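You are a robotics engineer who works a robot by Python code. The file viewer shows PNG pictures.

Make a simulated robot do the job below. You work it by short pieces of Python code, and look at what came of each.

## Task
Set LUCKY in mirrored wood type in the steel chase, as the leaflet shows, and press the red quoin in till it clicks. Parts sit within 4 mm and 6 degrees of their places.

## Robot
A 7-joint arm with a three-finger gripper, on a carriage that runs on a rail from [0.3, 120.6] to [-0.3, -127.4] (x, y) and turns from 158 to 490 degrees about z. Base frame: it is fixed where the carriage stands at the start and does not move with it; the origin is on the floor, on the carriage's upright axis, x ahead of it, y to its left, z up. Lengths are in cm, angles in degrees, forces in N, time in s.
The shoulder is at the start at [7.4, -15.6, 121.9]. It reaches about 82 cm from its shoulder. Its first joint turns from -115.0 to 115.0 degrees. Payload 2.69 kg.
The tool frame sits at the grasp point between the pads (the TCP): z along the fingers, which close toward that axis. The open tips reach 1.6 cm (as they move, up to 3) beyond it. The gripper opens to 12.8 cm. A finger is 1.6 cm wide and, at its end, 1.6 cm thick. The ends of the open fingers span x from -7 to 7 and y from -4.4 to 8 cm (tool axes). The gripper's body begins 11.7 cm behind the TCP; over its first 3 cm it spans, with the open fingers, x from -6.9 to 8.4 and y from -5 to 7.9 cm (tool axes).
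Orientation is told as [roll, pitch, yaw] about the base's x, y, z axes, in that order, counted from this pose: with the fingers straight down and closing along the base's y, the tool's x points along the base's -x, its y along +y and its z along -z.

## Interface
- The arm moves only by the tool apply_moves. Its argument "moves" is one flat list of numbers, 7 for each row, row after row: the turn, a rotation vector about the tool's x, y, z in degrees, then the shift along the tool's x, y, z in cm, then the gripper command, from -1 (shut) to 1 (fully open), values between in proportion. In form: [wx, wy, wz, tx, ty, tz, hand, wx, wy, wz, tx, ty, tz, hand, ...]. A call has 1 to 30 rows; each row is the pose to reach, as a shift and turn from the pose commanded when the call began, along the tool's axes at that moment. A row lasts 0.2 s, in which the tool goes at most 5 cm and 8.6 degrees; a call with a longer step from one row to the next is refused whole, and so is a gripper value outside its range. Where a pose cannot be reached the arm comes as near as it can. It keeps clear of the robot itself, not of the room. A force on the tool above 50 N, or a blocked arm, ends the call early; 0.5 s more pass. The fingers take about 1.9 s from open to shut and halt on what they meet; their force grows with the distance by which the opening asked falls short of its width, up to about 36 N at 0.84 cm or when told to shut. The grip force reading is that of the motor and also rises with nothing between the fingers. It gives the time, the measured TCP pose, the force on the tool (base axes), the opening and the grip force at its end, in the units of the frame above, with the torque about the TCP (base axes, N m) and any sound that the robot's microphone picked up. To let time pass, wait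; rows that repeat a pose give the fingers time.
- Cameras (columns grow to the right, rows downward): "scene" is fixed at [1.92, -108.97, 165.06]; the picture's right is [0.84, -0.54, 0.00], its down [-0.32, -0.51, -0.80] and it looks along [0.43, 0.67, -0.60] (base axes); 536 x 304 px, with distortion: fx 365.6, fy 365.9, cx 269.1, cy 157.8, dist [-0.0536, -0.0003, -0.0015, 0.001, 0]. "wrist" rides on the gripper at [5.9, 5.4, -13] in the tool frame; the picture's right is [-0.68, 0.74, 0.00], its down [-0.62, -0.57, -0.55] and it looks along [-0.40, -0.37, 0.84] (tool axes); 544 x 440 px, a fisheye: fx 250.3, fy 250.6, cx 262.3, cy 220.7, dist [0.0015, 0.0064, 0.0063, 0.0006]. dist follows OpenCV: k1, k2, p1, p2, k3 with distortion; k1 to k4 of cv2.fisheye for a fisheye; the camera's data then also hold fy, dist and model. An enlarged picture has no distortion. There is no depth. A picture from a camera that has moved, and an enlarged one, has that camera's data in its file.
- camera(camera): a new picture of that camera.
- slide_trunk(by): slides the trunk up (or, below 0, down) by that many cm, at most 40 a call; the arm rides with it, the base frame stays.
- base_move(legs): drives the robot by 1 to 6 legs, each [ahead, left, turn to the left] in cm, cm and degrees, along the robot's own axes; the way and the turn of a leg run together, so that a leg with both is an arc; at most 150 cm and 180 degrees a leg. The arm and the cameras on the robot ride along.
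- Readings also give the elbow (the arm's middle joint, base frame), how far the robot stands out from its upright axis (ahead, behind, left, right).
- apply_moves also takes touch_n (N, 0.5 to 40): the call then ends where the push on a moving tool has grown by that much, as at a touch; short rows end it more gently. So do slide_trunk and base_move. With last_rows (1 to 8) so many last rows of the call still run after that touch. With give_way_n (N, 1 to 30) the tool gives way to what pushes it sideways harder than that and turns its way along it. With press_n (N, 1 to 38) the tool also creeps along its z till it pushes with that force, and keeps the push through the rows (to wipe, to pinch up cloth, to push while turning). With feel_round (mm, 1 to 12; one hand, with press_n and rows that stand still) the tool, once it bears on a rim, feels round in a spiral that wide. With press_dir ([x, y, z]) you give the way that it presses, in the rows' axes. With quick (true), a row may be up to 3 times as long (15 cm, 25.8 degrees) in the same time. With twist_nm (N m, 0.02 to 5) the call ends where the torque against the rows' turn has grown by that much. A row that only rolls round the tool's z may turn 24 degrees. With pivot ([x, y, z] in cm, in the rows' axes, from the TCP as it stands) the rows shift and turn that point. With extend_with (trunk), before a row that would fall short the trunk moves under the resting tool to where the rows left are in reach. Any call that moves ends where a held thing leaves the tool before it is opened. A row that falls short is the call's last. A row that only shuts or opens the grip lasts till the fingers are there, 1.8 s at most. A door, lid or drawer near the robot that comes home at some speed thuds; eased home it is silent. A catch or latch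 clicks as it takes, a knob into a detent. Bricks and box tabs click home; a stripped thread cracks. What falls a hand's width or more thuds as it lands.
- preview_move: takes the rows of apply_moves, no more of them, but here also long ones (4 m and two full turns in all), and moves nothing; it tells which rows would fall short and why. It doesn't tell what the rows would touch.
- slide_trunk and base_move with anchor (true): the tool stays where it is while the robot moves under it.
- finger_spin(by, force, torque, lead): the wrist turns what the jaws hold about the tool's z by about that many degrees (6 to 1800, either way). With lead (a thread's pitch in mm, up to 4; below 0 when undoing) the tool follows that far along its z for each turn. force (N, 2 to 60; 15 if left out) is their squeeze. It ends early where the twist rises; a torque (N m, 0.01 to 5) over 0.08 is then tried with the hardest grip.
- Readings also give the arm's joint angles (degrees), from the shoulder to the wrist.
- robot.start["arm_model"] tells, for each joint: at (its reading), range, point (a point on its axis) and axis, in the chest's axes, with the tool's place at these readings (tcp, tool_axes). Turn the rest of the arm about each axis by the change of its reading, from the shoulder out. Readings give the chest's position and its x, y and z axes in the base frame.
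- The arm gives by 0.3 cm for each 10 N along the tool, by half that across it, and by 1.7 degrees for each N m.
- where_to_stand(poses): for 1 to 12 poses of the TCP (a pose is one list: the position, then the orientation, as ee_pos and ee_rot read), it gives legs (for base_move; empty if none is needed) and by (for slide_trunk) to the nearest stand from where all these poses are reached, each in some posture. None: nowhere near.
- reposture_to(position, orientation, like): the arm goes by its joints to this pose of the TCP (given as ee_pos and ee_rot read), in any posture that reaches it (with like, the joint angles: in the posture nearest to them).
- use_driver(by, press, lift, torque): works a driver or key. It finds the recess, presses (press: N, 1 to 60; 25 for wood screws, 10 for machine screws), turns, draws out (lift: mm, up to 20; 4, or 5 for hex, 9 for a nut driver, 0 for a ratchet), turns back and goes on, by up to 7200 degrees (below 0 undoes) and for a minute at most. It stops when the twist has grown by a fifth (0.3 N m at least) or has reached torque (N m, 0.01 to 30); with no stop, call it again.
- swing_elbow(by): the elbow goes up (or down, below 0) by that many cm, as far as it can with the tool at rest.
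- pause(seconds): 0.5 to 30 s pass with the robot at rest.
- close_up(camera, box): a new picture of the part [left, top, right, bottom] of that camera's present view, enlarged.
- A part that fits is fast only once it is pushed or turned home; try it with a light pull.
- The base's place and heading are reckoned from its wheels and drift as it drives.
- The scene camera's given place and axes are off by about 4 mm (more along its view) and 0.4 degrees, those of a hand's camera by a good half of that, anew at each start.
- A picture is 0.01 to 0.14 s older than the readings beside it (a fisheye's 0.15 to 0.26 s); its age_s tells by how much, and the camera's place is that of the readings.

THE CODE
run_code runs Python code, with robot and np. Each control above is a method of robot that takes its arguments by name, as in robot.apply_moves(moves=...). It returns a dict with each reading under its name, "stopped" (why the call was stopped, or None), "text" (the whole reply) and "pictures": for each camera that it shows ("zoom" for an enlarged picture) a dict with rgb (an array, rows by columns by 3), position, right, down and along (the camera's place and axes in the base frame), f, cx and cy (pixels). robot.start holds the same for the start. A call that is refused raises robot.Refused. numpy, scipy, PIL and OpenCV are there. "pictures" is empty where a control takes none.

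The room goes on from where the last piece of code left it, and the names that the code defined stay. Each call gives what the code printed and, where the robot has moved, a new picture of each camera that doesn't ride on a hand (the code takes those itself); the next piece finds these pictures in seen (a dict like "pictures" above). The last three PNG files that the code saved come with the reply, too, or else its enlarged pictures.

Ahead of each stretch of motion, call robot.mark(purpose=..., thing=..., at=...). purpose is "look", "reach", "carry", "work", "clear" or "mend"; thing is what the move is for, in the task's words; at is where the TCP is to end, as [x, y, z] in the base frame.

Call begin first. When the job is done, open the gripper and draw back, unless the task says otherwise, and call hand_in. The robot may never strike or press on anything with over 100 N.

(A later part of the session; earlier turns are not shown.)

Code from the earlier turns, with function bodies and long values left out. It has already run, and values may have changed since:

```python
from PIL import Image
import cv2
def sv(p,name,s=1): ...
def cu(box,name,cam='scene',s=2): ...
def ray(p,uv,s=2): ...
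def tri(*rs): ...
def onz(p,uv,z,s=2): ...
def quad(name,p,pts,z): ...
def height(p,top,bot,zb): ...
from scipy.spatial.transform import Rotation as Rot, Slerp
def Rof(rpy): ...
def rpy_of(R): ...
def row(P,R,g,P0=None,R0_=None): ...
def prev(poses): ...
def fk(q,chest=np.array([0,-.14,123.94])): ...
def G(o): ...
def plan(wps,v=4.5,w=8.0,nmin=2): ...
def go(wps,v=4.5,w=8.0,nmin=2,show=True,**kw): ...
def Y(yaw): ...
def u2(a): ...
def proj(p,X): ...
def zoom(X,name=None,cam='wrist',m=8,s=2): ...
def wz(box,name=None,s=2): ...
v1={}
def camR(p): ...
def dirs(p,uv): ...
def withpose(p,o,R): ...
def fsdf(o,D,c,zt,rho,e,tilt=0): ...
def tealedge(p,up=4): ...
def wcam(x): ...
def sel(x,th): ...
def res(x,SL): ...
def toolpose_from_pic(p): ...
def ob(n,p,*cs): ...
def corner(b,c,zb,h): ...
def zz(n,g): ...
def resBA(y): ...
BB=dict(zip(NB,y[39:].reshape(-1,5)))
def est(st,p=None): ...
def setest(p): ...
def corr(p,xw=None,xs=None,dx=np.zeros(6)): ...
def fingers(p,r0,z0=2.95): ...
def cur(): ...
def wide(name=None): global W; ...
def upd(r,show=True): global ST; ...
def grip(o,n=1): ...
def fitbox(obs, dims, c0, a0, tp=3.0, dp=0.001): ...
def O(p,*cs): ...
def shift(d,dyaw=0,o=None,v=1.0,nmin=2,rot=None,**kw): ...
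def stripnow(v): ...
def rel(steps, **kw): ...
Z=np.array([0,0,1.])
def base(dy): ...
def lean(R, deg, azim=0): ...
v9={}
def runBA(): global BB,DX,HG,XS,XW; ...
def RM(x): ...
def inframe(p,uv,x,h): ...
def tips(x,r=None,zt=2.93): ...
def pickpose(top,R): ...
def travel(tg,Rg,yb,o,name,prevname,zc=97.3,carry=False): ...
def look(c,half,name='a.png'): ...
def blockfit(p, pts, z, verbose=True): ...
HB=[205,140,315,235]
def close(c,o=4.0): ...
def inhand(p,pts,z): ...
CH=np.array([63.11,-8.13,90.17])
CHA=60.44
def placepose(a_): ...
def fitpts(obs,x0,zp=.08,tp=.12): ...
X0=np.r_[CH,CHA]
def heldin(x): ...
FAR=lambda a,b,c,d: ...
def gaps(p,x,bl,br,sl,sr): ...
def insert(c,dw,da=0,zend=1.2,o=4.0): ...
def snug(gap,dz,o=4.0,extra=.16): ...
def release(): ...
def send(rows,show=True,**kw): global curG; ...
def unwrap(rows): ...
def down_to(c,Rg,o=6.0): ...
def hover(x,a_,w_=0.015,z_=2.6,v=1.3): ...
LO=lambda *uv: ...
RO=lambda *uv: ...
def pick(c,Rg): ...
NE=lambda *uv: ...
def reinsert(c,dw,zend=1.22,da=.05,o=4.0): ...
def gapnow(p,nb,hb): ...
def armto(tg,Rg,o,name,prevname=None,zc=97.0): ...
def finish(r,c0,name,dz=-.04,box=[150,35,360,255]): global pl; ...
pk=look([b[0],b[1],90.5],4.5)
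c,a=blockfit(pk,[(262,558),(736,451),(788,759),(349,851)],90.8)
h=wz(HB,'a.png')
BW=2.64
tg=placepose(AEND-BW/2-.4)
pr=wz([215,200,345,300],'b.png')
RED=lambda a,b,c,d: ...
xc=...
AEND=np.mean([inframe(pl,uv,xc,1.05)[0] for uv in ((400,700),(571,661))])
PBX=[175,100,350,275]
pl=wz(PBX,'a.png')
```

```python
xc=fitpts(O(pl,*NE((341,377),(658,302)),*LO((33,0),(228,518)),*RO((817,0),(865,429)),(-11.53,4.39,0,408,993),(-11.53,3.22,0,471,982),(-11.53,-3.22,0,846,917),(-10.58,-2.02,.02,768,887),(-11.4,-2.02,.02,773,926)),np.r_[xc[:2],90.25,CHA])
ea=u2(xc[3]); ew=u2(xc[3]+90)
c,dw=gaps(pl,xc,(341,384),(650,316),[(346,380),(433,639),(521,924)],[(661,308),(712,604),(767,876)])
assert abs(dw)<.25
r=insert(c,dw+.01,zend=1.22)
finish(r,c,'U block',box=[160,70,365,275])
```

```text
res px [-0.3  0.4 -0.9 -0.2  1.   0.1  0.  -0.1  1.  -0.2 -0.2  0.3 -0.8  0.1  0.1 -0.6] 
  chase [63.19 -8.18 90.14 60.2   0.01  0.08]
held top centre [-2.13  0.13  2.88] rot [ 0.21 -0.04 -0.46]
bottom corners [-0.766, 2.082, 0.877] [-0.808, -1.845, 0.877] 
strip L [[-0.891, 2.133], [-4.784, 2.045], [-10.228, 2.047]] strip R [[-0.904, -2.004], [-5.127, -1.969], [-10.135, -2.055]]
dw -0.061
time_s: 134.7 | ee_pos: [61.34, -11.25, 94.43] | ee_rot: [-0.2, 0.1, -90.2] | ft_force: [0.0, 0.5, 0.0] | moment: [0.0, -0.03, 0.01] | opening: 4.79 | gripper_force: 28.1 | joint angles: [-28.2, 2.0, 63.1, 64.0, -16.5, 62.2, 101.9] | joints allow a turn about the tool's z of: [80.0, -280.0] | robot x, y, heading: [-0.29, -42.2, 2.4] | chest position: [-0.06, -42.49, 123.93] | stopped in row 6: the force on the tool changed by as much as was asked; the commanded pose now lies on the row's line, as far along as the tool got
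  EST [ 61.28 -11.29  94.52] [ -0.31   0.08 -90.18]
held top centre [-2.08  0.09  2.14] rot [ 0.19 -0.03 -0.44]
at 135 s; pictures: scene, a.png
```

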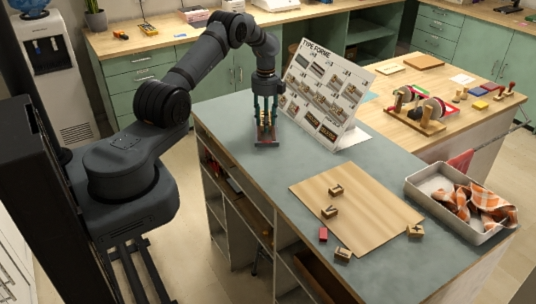

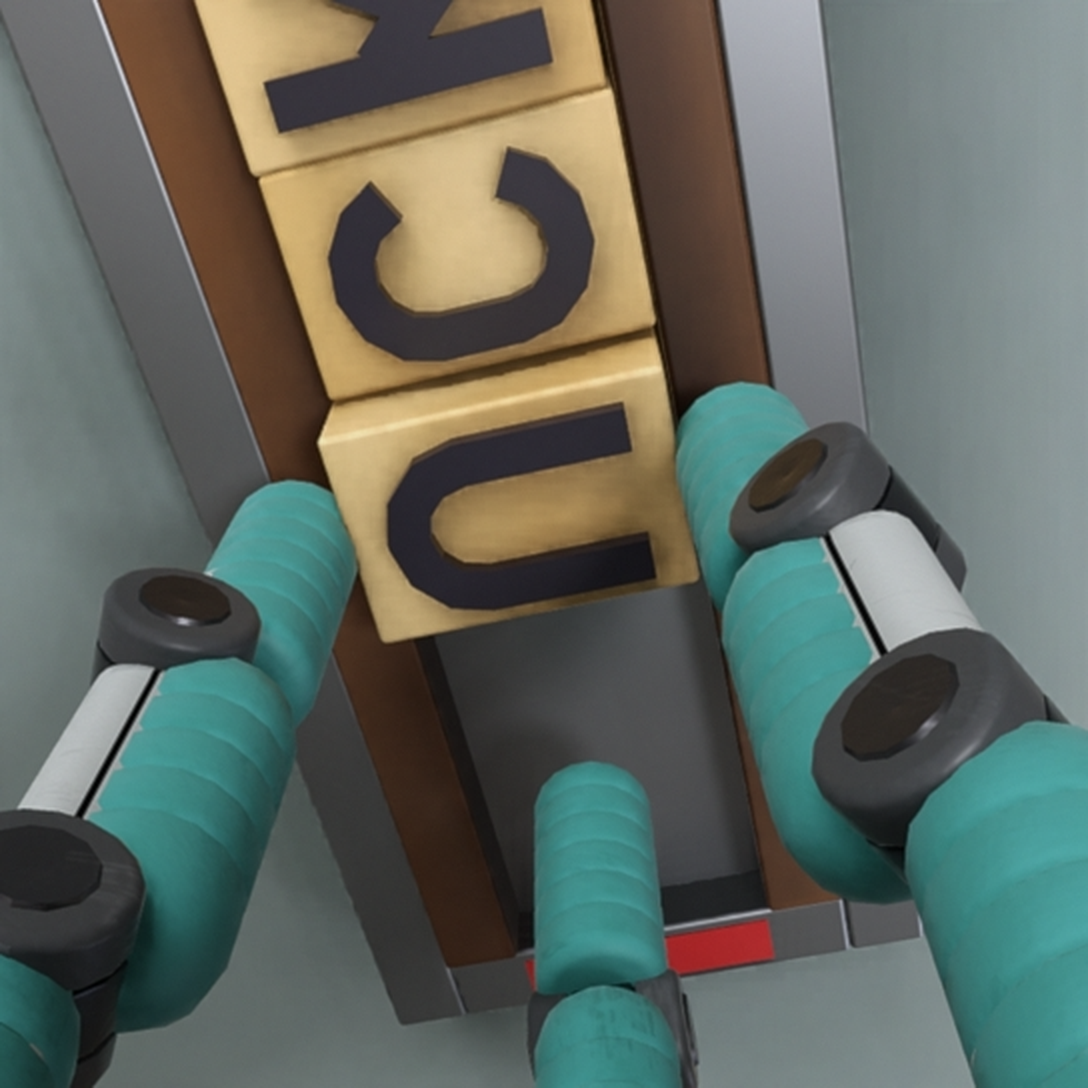

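```python
xc=fitpts(O(pl,*NE((329,402),(655,326)),*LO((0,21),(214,551)),*RO((819,0),(869,433)),(-11.53,4.39,0,400,1026),(-11.53,3.22,0,465,1015),(-11.53,-3.22,0,850,949),(-10.58,-2.02,.02,769,919),(-11.4,-2.02,.02,774,959),(-10.58,1.97,.02,526,961)),np.r_[xc[:2],90.2,CHA])
c,dw=gaps(pl,xc,(341,384),(650,316),[(415,642),(515,956)],[(660,331),(711,600),(768,908)])
print([inframe(pl,uv,xc,2.29).round(3).tolist() for uv in ((316,443),(663,364),(699,581),(383,644))])
print([inframe(pl,uv,xc,1.05).round(3).tolist() for uv in ((258,179),(610,88),(655,326),(329,402))])
pz=wz([210,135,315,225],'a.png'); zs_=cu([240,112,290,142],'b.png')
```

```text
res px [-0.2 -0.2  0.7 -1.   0.3 -1.   0.3  0.2  1.   0.  -0.3  0.3 -0.5  0.1  0.6 -0.9 -0.1  0.3] 
  chase [63.13 -8.13 90.2  60.4  -0.02 -0.05]
held top centre [-2.08  0.03  2.09] rot [ 0.22  0.11 -0.64]
bottom corners [-0.722, 1.971, 0.089] [-0.776, -1.956, 0.089] 
strip L [[-4.345, 2.035], [-10.194, 2.052]] strip R [[-0.924, -2.039], [-4.633, -2.051], [-10.124, -2.048]]
dw -0.018
[[-0.69, 1.958, 2.29], [-0.697, -1.977, 2.29], [-3.331, -1.924, 2.29], [-3.294, 1.965, 2.29]]
[[1.913, 1.946, 1.05], [1.918, -1.979, 1.05], [-0.633, -1.982, 1.05], [-0.632, 1.963, 1.05]]
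at 135 s; pictures: a.png, b.png
```

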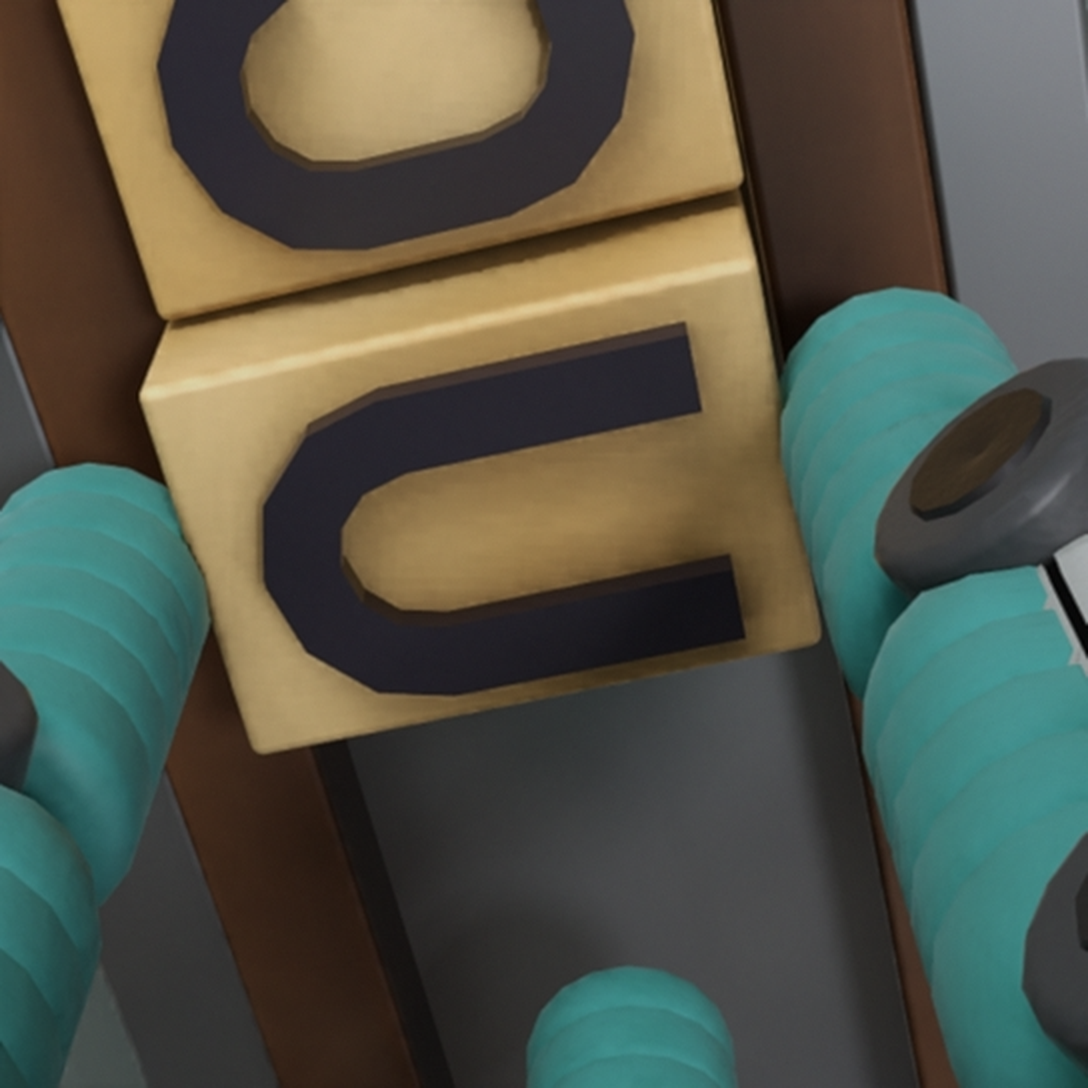

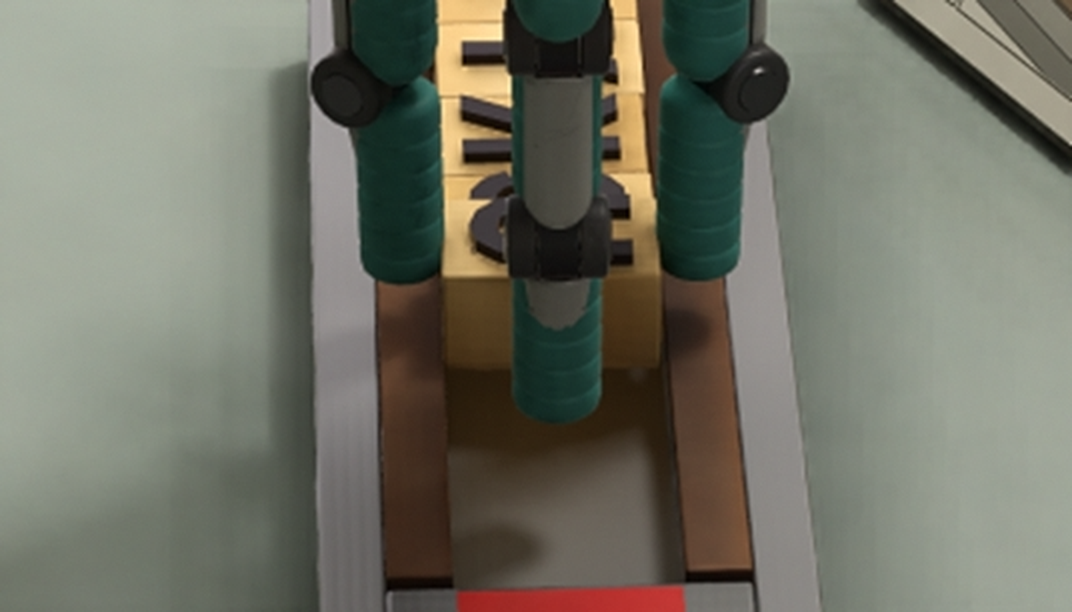

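```python
def reinsert(c,dw,zend=1.22,da=.05,o=4.0,dyaw=0):
    d=dw*ew+da*ea; D=c[2]-zend; rv=[0,0,dyaw]
    r=rel([(d*.7+.05*Z,o,rv),(d+.05*Z,o,rv)]+[(d-s*Z,o,rv) for s in [.08,.25]+list(np.linspace(.25,D,4)[1:])],touch_n=2.5); heldin(xc); return r
c[2]=2.2
r=reinsert(c,-.09,da=-.1,dyaw=.5); c[0]-=.1
finish(r,c,'U block',box=[160,70,365,275])
```

```text
time_s: 136.5 | ee_pos: [61.36, -11.15, 93.33] | ee_rot: [-0.3, 0.0, -89.7] | ft_force: [0.2, -0.4, -0.9] | moment: [0.01, 0.02, 0.03] | opening: 4.79 | gripper_force: 27.8 | joint angles: [-28.2, 2.0, 64.4, 63.9, -16.1, 60.7, 101.8] | joints allow a turn about the tool's z of: [80.0, -280.0] | robot x, y, heading: [-0.29, -42.2, 2.4] | chest position: [-0.05, -42.48, 123.93]
  EST [ 61.37 -11.3   93.44] [ -0.31   0.02 -89.67]
held top centre [-2.05 -0.04  1.01] rot [ 0.19  0.16 -0.12]
held top centre [-2.05 -0.04  1.01] rot [ 0.19  0.16 -0.12]
time_s: 138.3 | ee_pos: [61.38, -11.14, 93.4] | ee_rot: [-0.3, 0.0, -89.7] | ft_force: [0.2, -0.3, -0.9] | moment: [-0.02, -0.02, -0.02] | opening: 4.79 | gripper_force: 28.0 | joint angles: [-28.3, 2.0, 64.7, 63.2, -16.3, 61.1, 101.8] | joints allow a turn about the tool's z of: [80.0, -280.0] | robot x, y, heading: [-0.29, -42.2, 2.4] | chest position: [-0.07, -42.5, 123.93] | stopped in row 7: the force on the tool changed by as much as was asked; the commanded pose now lies on the row's line, as far along as the tool got
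  EST [ 61.36 -11.15  93.46] [ -0.24   0.04 -89.66]
held top centre [-1.91  0.04  1.03] rot [ 0.14  0.11 -0.11]
RELEASED
at 139 s; pictures: scene, a.png
```

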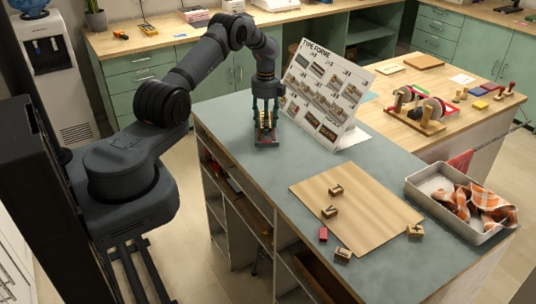

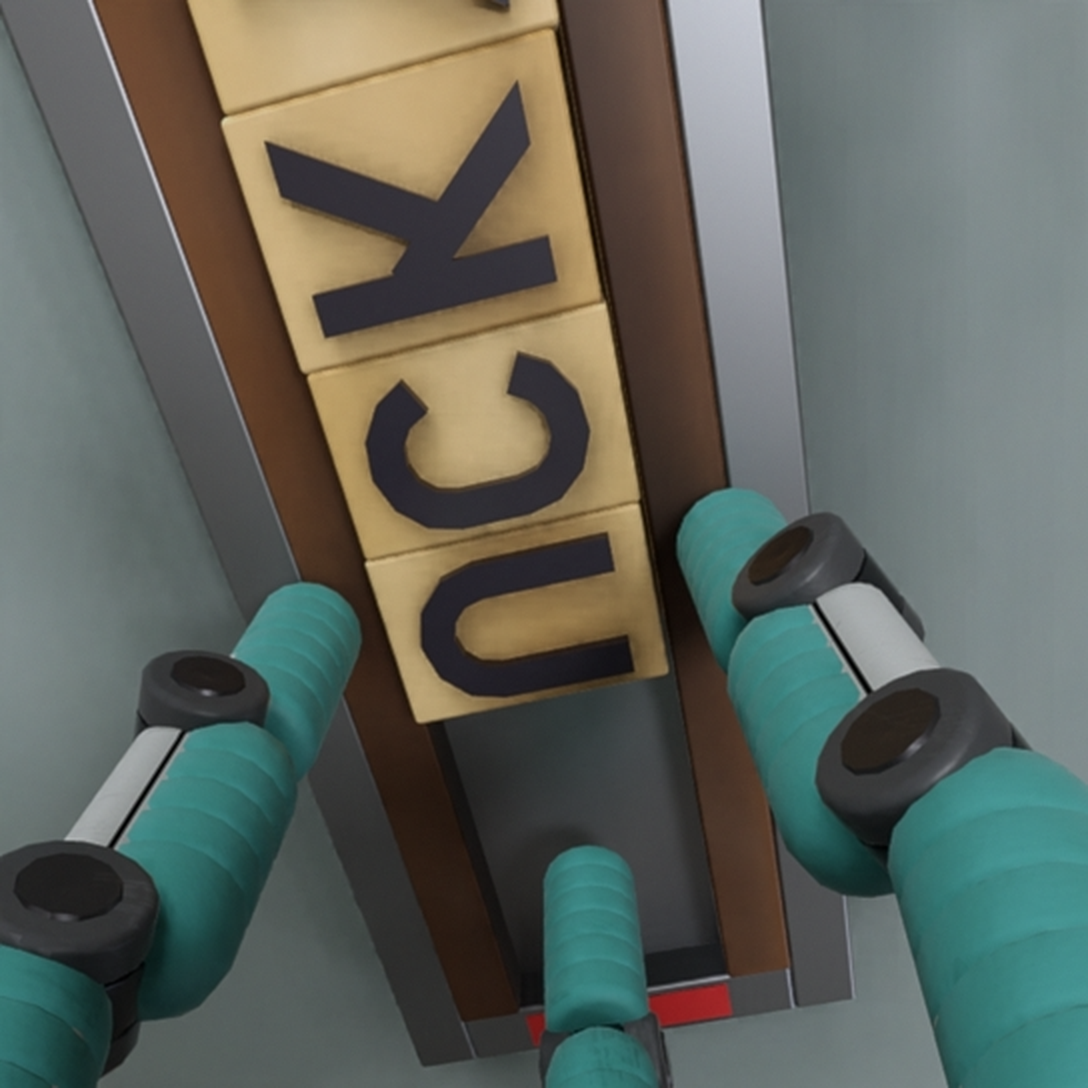

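```python
NEAR=lambda a,b,c,d:[(-11.53,4.39,0,*a),(-11.53,3.22,0,*b),(-11.53,-3.22,0,*c),(-11.53,-4.39,0,*d)]
xc=fitpts(O(pl,*LO((0,13),(246,620)),*RO((762,0),(811,513)),*NEAR((421,1067),(477,1058),(794,1008),(856,998)),(-10.58,-2.02,.02,728,983),(-11.4,-2.02,.02,732,1015)),np.r_[xc[:2],90.2,CHA])
E_=[inframe(pl,uv,xc,1.05).round(2).tolist() for uv in ((365,563),(640,500),(668,673),(417,724))]; print(E_); AEND=(E_[2][0]+E_[3][0])/2
b=BB['L']; Rg=Y(b[2]-60); tg=pickpose([b[0]+.15,b[1]-.1,90.27],Rg)
armto(tg,Rg,6.0,'L block','U block',zc=96.5)
pk=look([b[0],b[1],90.0],4.5)
```

```text
res px [ 0.5 -1.2  0.3 -0.5  0.5  0.1  0.1  0.2  0.2 -0.1 -0.7  0.1 -0.2 -0.1  0.5 -0.7] 
  chase [63.18 -8.05 90.25 60.39 -0.03  0.01]
[[-0.69, 1.99, 1.05], [-0.66, -1.96, 1.05], [-3.32, -1.92, 1.05], [-3.33, 2.0, 1.05]]
time_s: 143.2 | ee_pos: [46.93, -70.77, 96.58] | ee_rot: [0.0, 0.0, -119.0] | ft_force: [-1.1, -0.2, -0.4] | moment: [-0.04, 0.01, 0.03] | opening: 5.88 | gripper_force: 0.1 | joint angles: [16.8, 29.4, 40.8, 110.4, -8.7, 33.5, 66.9] | joints allow a turn about the tool's z of: [110.0, -250.0] | robot x, y, heading: [-0.29, -42.2, 2.4] | chest position: [-0.07, -42.49, 123.93]
  EST [ 46.91 -70.88  96.65] [  -0.01   -0.04 -119.02]
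at 143 s; pictures: scene, a.png
```

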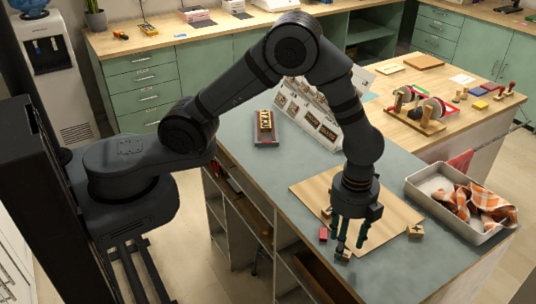

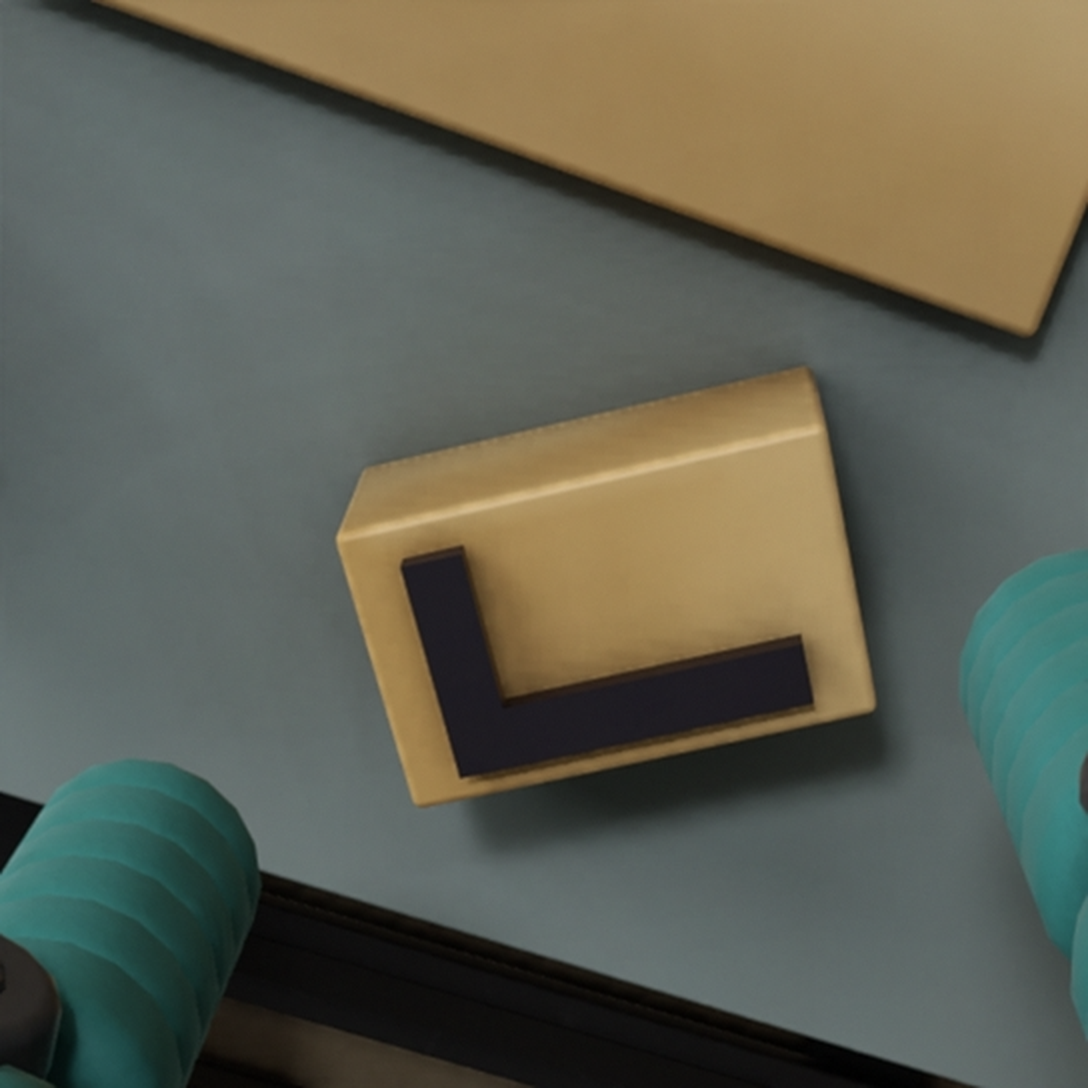

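```python
c,a=blockfit(pk,[(335,540),(826,426),(877,711),(416,808)],90.27)
pick(c,Y(a-60))
h=wz(HB,'a.png')
```

```text
centre [ 48.34 -70.    90.27] L 3.947 W 2.32 ang -59.05 -58.91
target [ 46.98 -70.82  92.39] block in tool [-0.26 -0.06 -0.19] [  -0.04   -0.13 -119.05]
corr [-0.18 -0.2   0.19]
time_s: 145.2 | ee_pos: [46.96, -70.8, 92.49] | ee_rot: [0.1, -0.1, -119.1] | ft_force: [-0.8, 0.2, 0.0] | moment: [-0.01, 0.0, 0.0] | opening: 4.79 | gripper_force: 27.5 | joint angles: [15.9, 30.5, 47.7, 109.8, -7.0, 26.0, 68.9] | joints allow a turn about the tool's z of: [110.0, -260.0] | robot x, y, heading: [-0.29, -42.2, 2.4] | chest position: [-0.07, -42.5, 123.93]
  EST [ 46.92 -70.85  92.5 ] [   0.05   -0.15 -119.1 ]
at 145 s; pictures: scene, a.png
```

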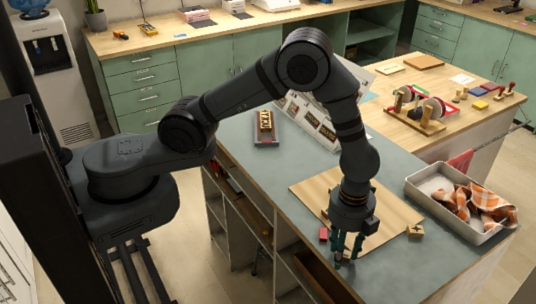

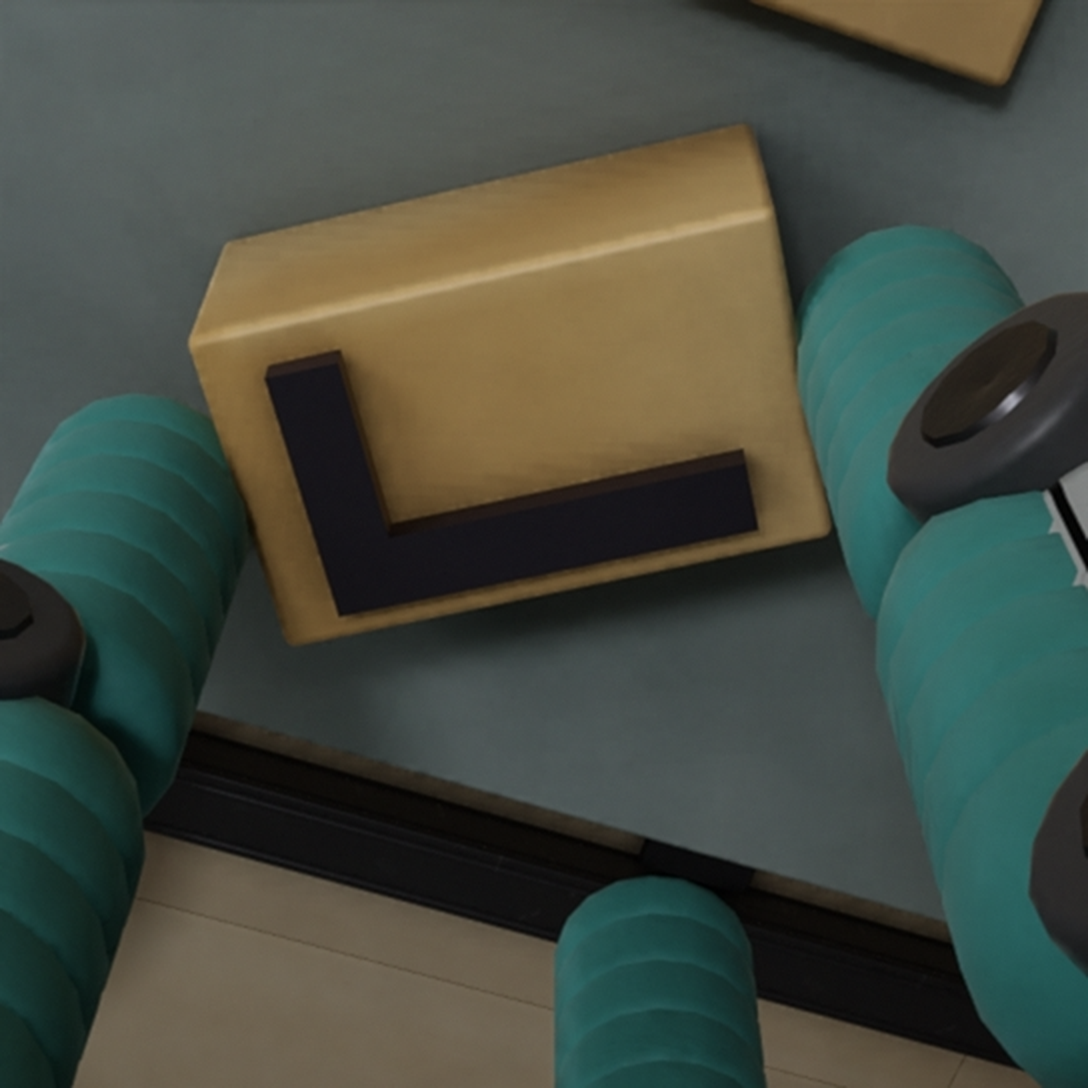

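```python
HELD=inhand(h,[(186,344),(773,210),(831,535),(288,647)],90.25)
BW=2.33
def armto(tg,Rg,o,name,prevname=None,zc=97.0):
    P,R=cur(); E=np.array([tg[0],tg[1],zc])
    robot.mark(purpose='carry' if prevname is None else 'reach',thing=name,at=[float(v) for v in tg])
    Rm=Slerp([0,1],Rot.from_matrix(np.array([R,Rg])))(0.5).as_matrix()
    go([(np.r_[P[:2],95.9],R,None),(np.r_[(P+E)[:2]/2,98.0],Rm,o),(E,Rg,o)])
tg=placepose(AEND-BW/2-.4)
armto(tg,Y(CHA-150),None,'L block',zc=96.8)
hover(xc,AEND-BW/2-.4,w_=0,z_=2.5)
PBX=[175,100,350,275]
pl=wz(PBX,'a.png'); zs_=cu([240,115,290,145],'b.png')
```

```text
centre [ 48.33 -70.04  90.25] L 3.943 W 2.326 ang -58.81 -58.75
in tool [0.02 0.04 0.08] yaw off 0.3033954295041781
time_s: 149.5 | ee_pos: [59.55, -13.66, 96.96] | ee_rot: [0.0, 0.5, -89.2] | ft_force: [0.5, -0.4, -1.5] | moment: [0.01, 0.05, 0.03] | opening: 4.79 | gripper_force: 27.5 | joint angles: [-29.6, 5.5, 54.1, 77.6, -14.5, 56.2, 100.4] | joints allow a turn about the tool's z of: [80.0, -280.0] | robot x, y, heading: [-0.29, -42.2, 2.4] | chest position: [-0.05, -42.5, 123.93]
  EST [ 59.56 -13.7   97.04] [ -0.01   0.41 -89.2 ]
held top centre [-5.06  0.35  4.55] rot [ 0.36 -0.46  0.72]
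[-0.5, 0.4, -0.3]
held top centre [-5.1  -0.06  2.49] rot [-0.15  0.01 -0.27]
at 150 s; pictures: scene, a.png, b.png
```

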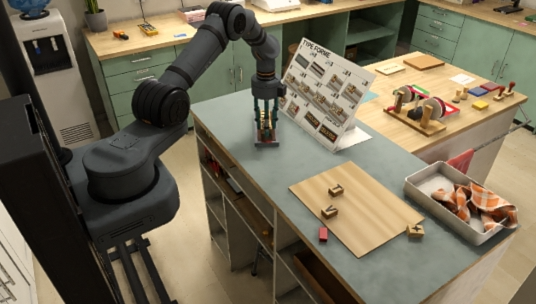

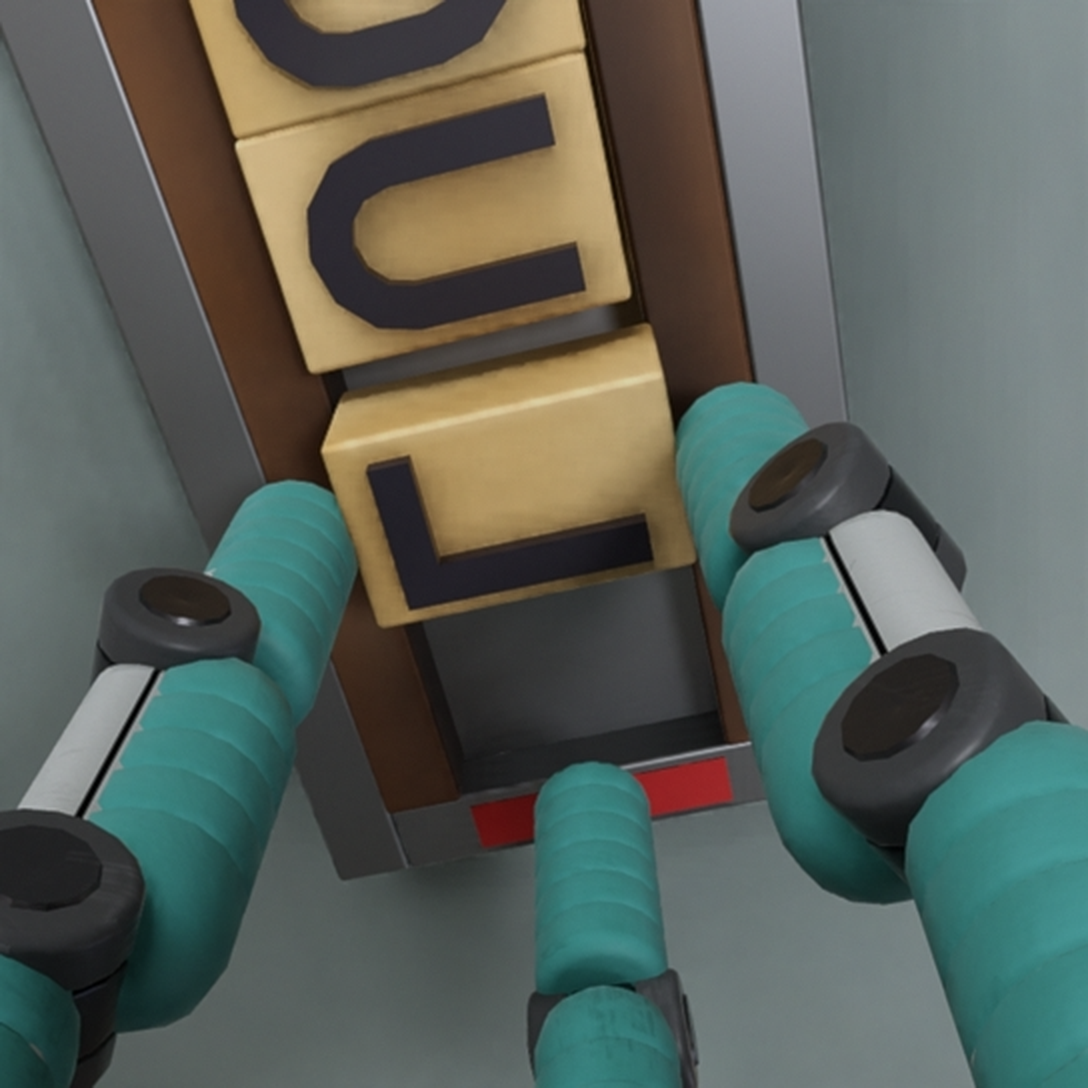

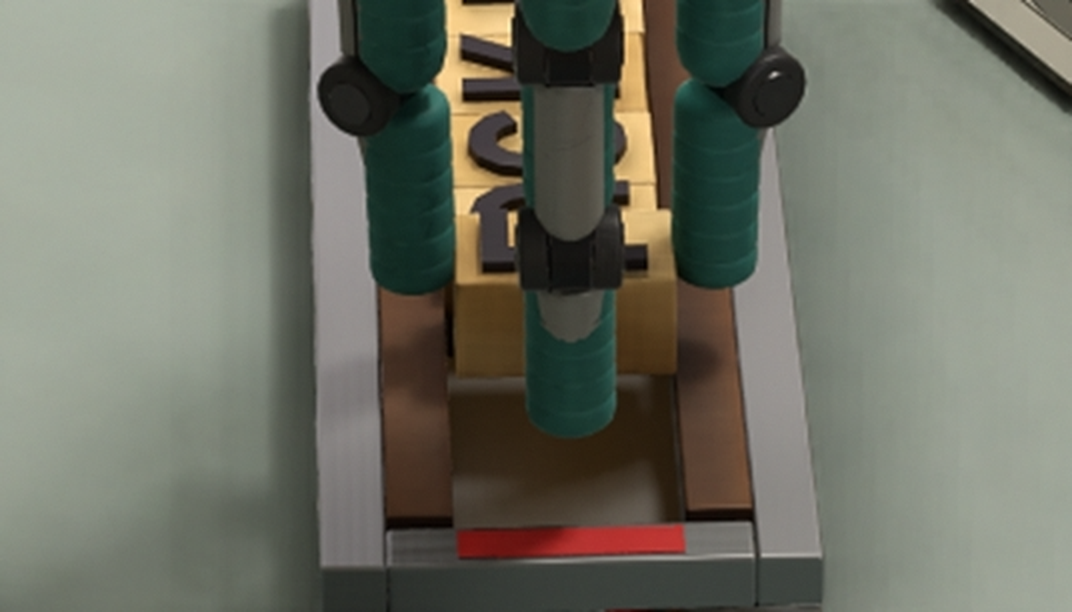

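```python
xc=fitpts(O(pl,*NE((310,375),(632,297)),*LO((0,33),(211,555)),*RO((798,0),(849,421)),(-11.53,4.39,0,340,882),(-11.53,3.22,0,409,869),*RED((469,806),(727,757),(732,801),(483,849))),np.r_[xc[:2],90.22,CHA])
ea=u2(xc[3]); ew=u2(xc[3]+90)
c,dw=gaps(pl,xc,(344,393),(651,323),[(322,380),(404,627),(460,797)],[(642,303),(695,568),(724,742)])
def insert(c,dw,da=0,zend=1.2,o=4.0):
    d=dw*ew+da*ea; D=c[2]-zend; s0=max(c[2]-2.29,.05)
    ss=[.15*s0,.5*s0,s0+.05,s0+.2]+list(np.linspace(s0+.2,D,4)[1:])
    r=rel([(d-s*Z,o) for s in ss],touch_n=2.5); heldin(xc); return r
assert abs(dw-.09)<.1
r=insert(c,(dw+.09)/2+.01,da=.1,zend=1.2); c[0]+=.1
finish(r,c,'L block',box=[160,70,365,275])
```

```text
res px [-0.3  0.2  0.6 -0.9  0.1 -0.9 -0.3  0.1  0.3 -0.1  0.5  0.5 -0.8 -0.1  0.9 -0.3  0.2 -0.2] 
  chase [63.08 -8.1  90.31 60.37 -0.02  0.  ]
held top centre [-5.   -0.12  2.44] rot [-0.16  0.01 -0.25]
bottom corners [-3.808, 1.8, 0.436] [-3.839, -2.121, 0.436] 
strip L [[-3.626, 2.05], [-7.219, 2.026], [-10.187, 2.013]] strip R [[-3.617, -2.061], [-7.268, -2.094], [-10.138, -2.037]]
dw 0.136
time_s: 152.1 | ee_pos: [60.05, -13.59, 93.68] | ee_rot: [0.2, -0.2, -90.2] | ft_force: [-0.4, 0.4, 0.8] | moment: [-0.01, 0.0, -0.02] | opening: 4.79 | gripper_force: 27.3 | joint angles: [-29.9, 5.7, 59.4, 75.1, -14.4, 53.0, 103.1] | joints allow a turn about the tool's z of: [70.0, -280.0] | robot x, y, heading: [-0.29, -42.2, 2.4] | chest position: [-0.05, -42.48, 123.93]
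  EST [ 60.02 -13.58  93.67] [  0.13  -0.23 -90.18]
held top centre [-4.65 -0.09  1.11] rot [-0.1   0.03 -0.25]
held top centre [-4.65 -0.09  1.11] rot [-0.1   0.03 -0.25]
time_s: 153.8 | ee_pos: [60.19, -13.39, 93.58] | ee_rot: [0.3, -0.2, -90.2] | ft_force: [-0.5, -1.0, -0.6] | moment: [-0.04, 0.0, 0.01] | opening: 4.79 | gripper_force: 27.3 | joint angles: [-29.9, 5.6, 59.8, 74.3, -14.6, 53.5, 103.1] | joints allow a turn about the tool's z of: [80.0, -280.0] | robot x, y, heading: [-0.29, -42.2, 2.4] | chest position: [-0.07, -42.5, 123.93] | stopped in row 6: the force on the tool changed by as much as was asked; the commanded pose now lies on the row's line, as far along as the tool got
  EST [ 60.11 -13.46  93.65] [  0.2   -0.25 -90.15]
held top centre [-4.49 -0.12  1.09] rot [-0.16  0.01 -0.22]
RELEASED
at 154 s; pictures: scene, a.png
```

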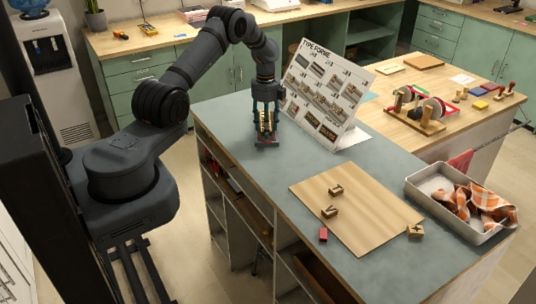

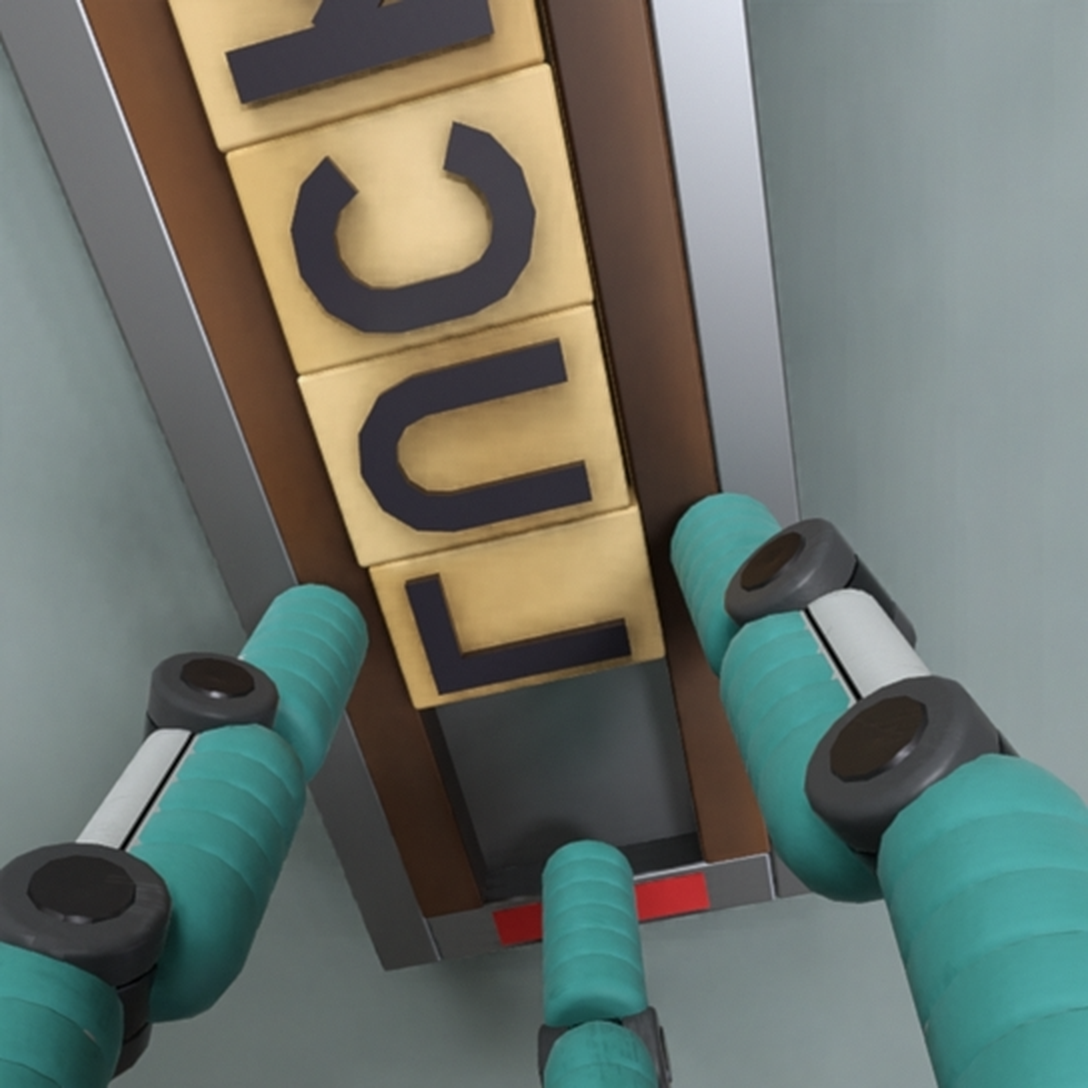

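```python
xc=fitpts(O(pl,*LO((0,38),(247,637)),*RO((745,0),(802,519)),(-11.53,4.39,0,384,972),(-11.53,3.22,0,445,961),(-11.53,-3.22,0,777,900),*RED((492,911),(704,872),(709,908),(503,946))),np.r_[xc[:2],90.22,CHA])
E_=[inframe(pl,uv,xc,1.05).round(2).tolist() for uv in ((298,378),(592,302),(368,568),(633,504),(666,657),(417,711))]; print(E_); AEND=(E_[4][0]+E_[5][0])/2
src=(np.float32([(919,775),(169,562),(290,250),(996,474)])+.5)/2-.5
sc=60; dst=np.float32([(-11.55,-4.4),(11.55,-4.4),(11.55,4.4),(-11.55,4.4)])*sc+np.float32([740,300])
Hm=cv2.getPerspectiveTransform(src,dst); rect=cv2.warpPerspective(v1['leaf']['rgb'],Hm,(1480,600),flags=cv2.INTER_CUBIC); Image.fromarray(rect).save('a.png')
from scipy.signal import find_peaks
for y0,y1 in ((188,200),(400,412)):
    pr_=rect[y0:y1,:,0].astype(float).mean(0); pk_,_=find_peaks(-pr_,prominence=10); print((-(pk_-740)/sc).round(2))
pr_=rect[:,1270:1340,0].astype(float).mean(1); pk_,_=find_peaks(-pr_,prominence=5); print(((pk_-300)/sc).round(2))
zl=cu([283,96,311,122],'b.png'); zq2=cu([310,222,338,246],'c.png')
```

```text
res px [ 0.2 -0.2  0.2 -0.8  0.1  0.  -1.4  0.2 -0.5 -0.1  0.3  0.6  0.2  0.1  1.  -0.5  0.2 -0.3] 
  chase [63.15 -8.12 90.26 60.39 -0.02  0.  ]
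[[-0.68, 1.99, 1.05], [-0.67, -1.93, 1.05], [-3.35, 1.91, 1.05], [-3.31, -1.97, 1.05], [-5.7, -2.03, 1.05], [-5.72, 1.88, 1.05]]
[ 11.48  10.35   7.5    4.67   1.75  -0.87  -3.57  -5.98  -8.78 -10.4  -10.6  -11.38 -11.55]
[ 11.5   10.35   7.5    4.67   1.77  -0.87  -3.57  -5.97  -8.78 -10.38 -10.6  -11.38 -11.53]
[-4.37 -3.18 -2.02  2.02  3.18  4.35]
at 154 s; pictures: a.png, b.png, c.png
```

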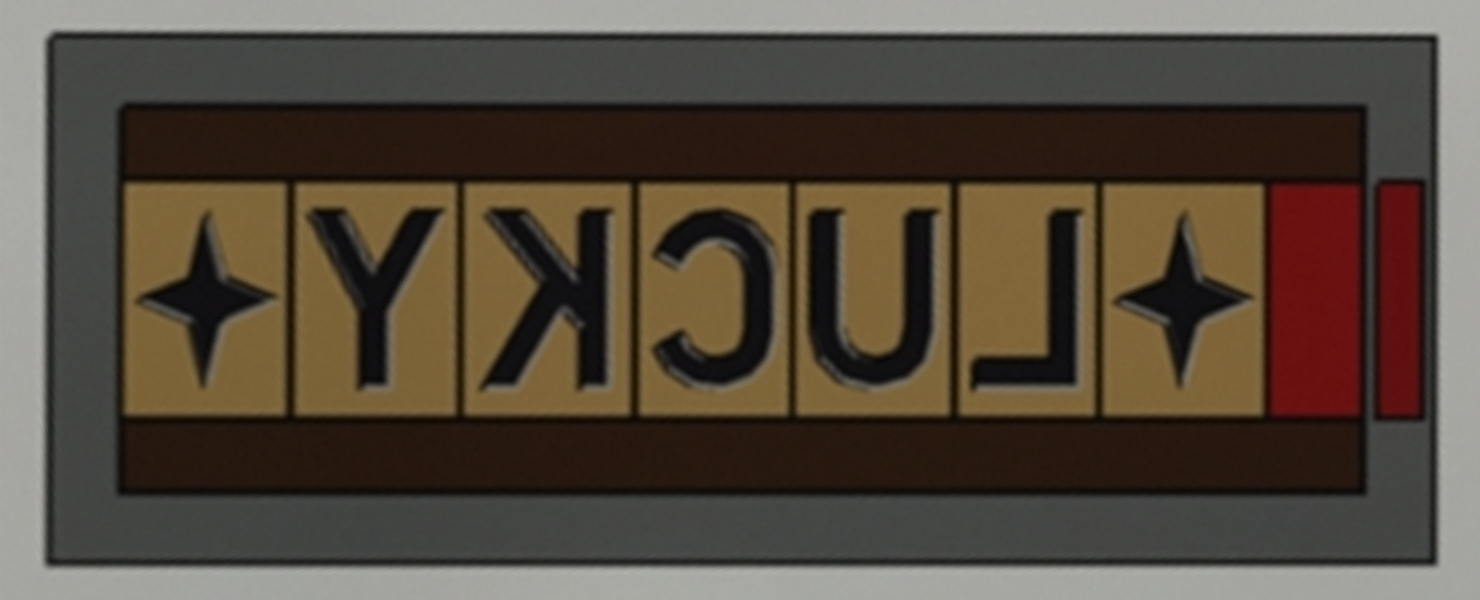

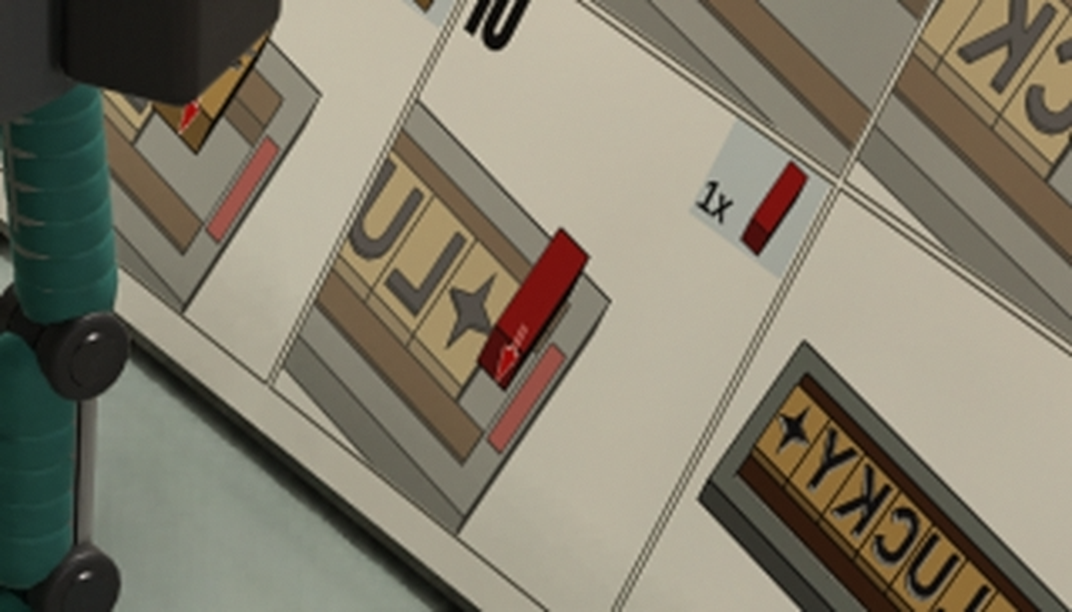

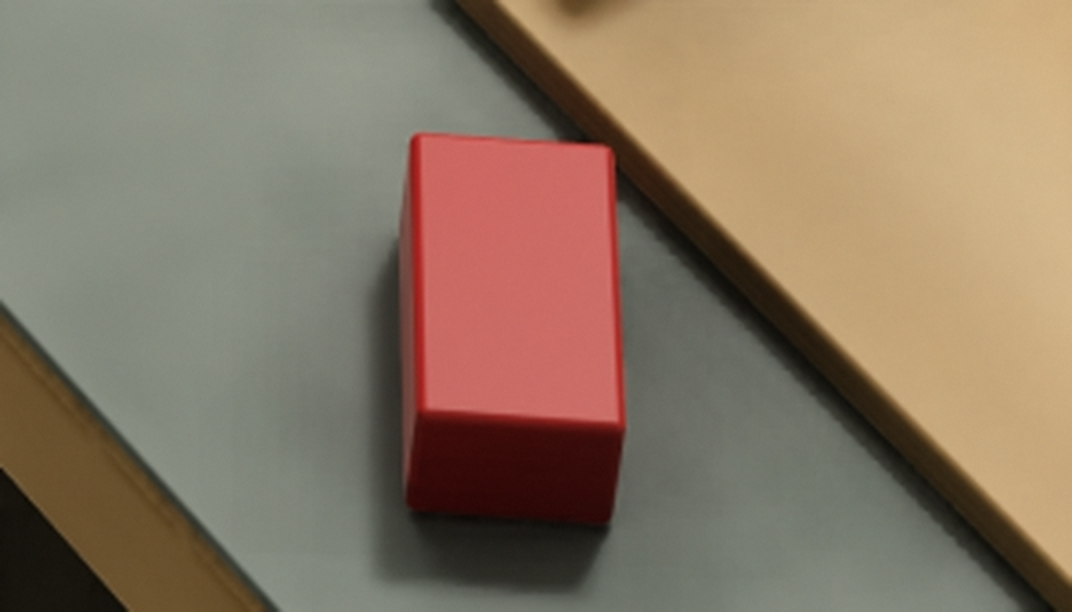

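```python
sv(v9['LQ'],'a.png',1.5)
print('table edge',onz(corr(pk),(261,872),88.27),onz(corr(pk),(985,1087),88.27))
q=BB['Q']; 
def qR(a,th): return lean(Y(a+180-60),th,a-90)
for yawq in (q[2]-60,):
    Rq=lean(Y(yawq),70,q[2]-90); print(rpy_of(Rq),Rq[:,2],'free dir',Rq@u2(210))
    Pq=np.array([q[0],q[1],89.2])-Rq@(1.594*u2(30)+[0,0,3.2])
    Rp=lean(Y(CHA-150),-20,CHA-180); Pp=CH-9.6*ea+.5*Z-Rp@(1.594*u2(30)+[0,0,2.97]); print(Pq,Pp,Rp@u2(210))
    for yb in (-30,-22,-15,-8):
        o=np.array([0,-42.3-yb,0]); P,R=cur()
        Rm=Slerp([0,1],Rot.from_matrix(np.array([R,Rq])))(0.5).as_matrix()
        ps=[(np.array([59,-15.5,97])+o,R),(np.array([52,-40,100])+o,Rm),(Pq+o+4*Z,Rq),(Pq+o,Rq),(Pq+o+5*Z,Rq),(np.array([52,-40,100])+o,Rm),(Pp+o+3*Z,Rp),(Pp+o,Rp)]
        print(yb,robot.preview_move(moves=[float(x) for A,B in ps for x in row(A,B,0,P,R)])['text'])
```

```text
table edge [ 44.43 -67.73  88.27] [ 44.45 -75.12  88.27]
[-53.95 -54.47  21.94] [ 0.75 -0.57 -0.34] free dir [ 0.27 -0.21  0.94]
[ 46.34 -60.25  91.79] [ 57.12 -18.66  92.92] [-0.46 -0.82 -0.34]
-30 would fall short: row 3, 4, 5 (row 3: joint 5 at its end (1 is at the shoulder); short by 2.1 cm and 5.0 degrees; another posture of the arm reaches the last pose; with extend_with the robot looks for a place from which the rows are in reach)
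-22 would fall short: row 3, 4, 5, 6 (row 3: joint 5 at its end (1 is at the shoulder); short by 5.0 cm and 12.0 degrees; another posture of the arm reaches the last pose; with extend_with the robot looks for a place from which the rows are in reach)
-15 would fall short: row 3, 4, 5, 6 (row 3: joint 1, 5 at its end (1 is at the shoulder); short by 7.1 cm and 17.0 degrees; another posture of the arm reaches the last pose; with extend_with the robot looks for a place from which the rows are in reach)
-8 would fall short: row 3, 4, 5, 6 (row 3: joint 1, 5 at its end (1 is at the shoulder); short by 8.3 cm and 21.0 degrees; another posture of the arm reaches the last pose; with extend_with the robot looks for a place from which the rows are in reach)
at 154 s; pictures: scene, a.png
```

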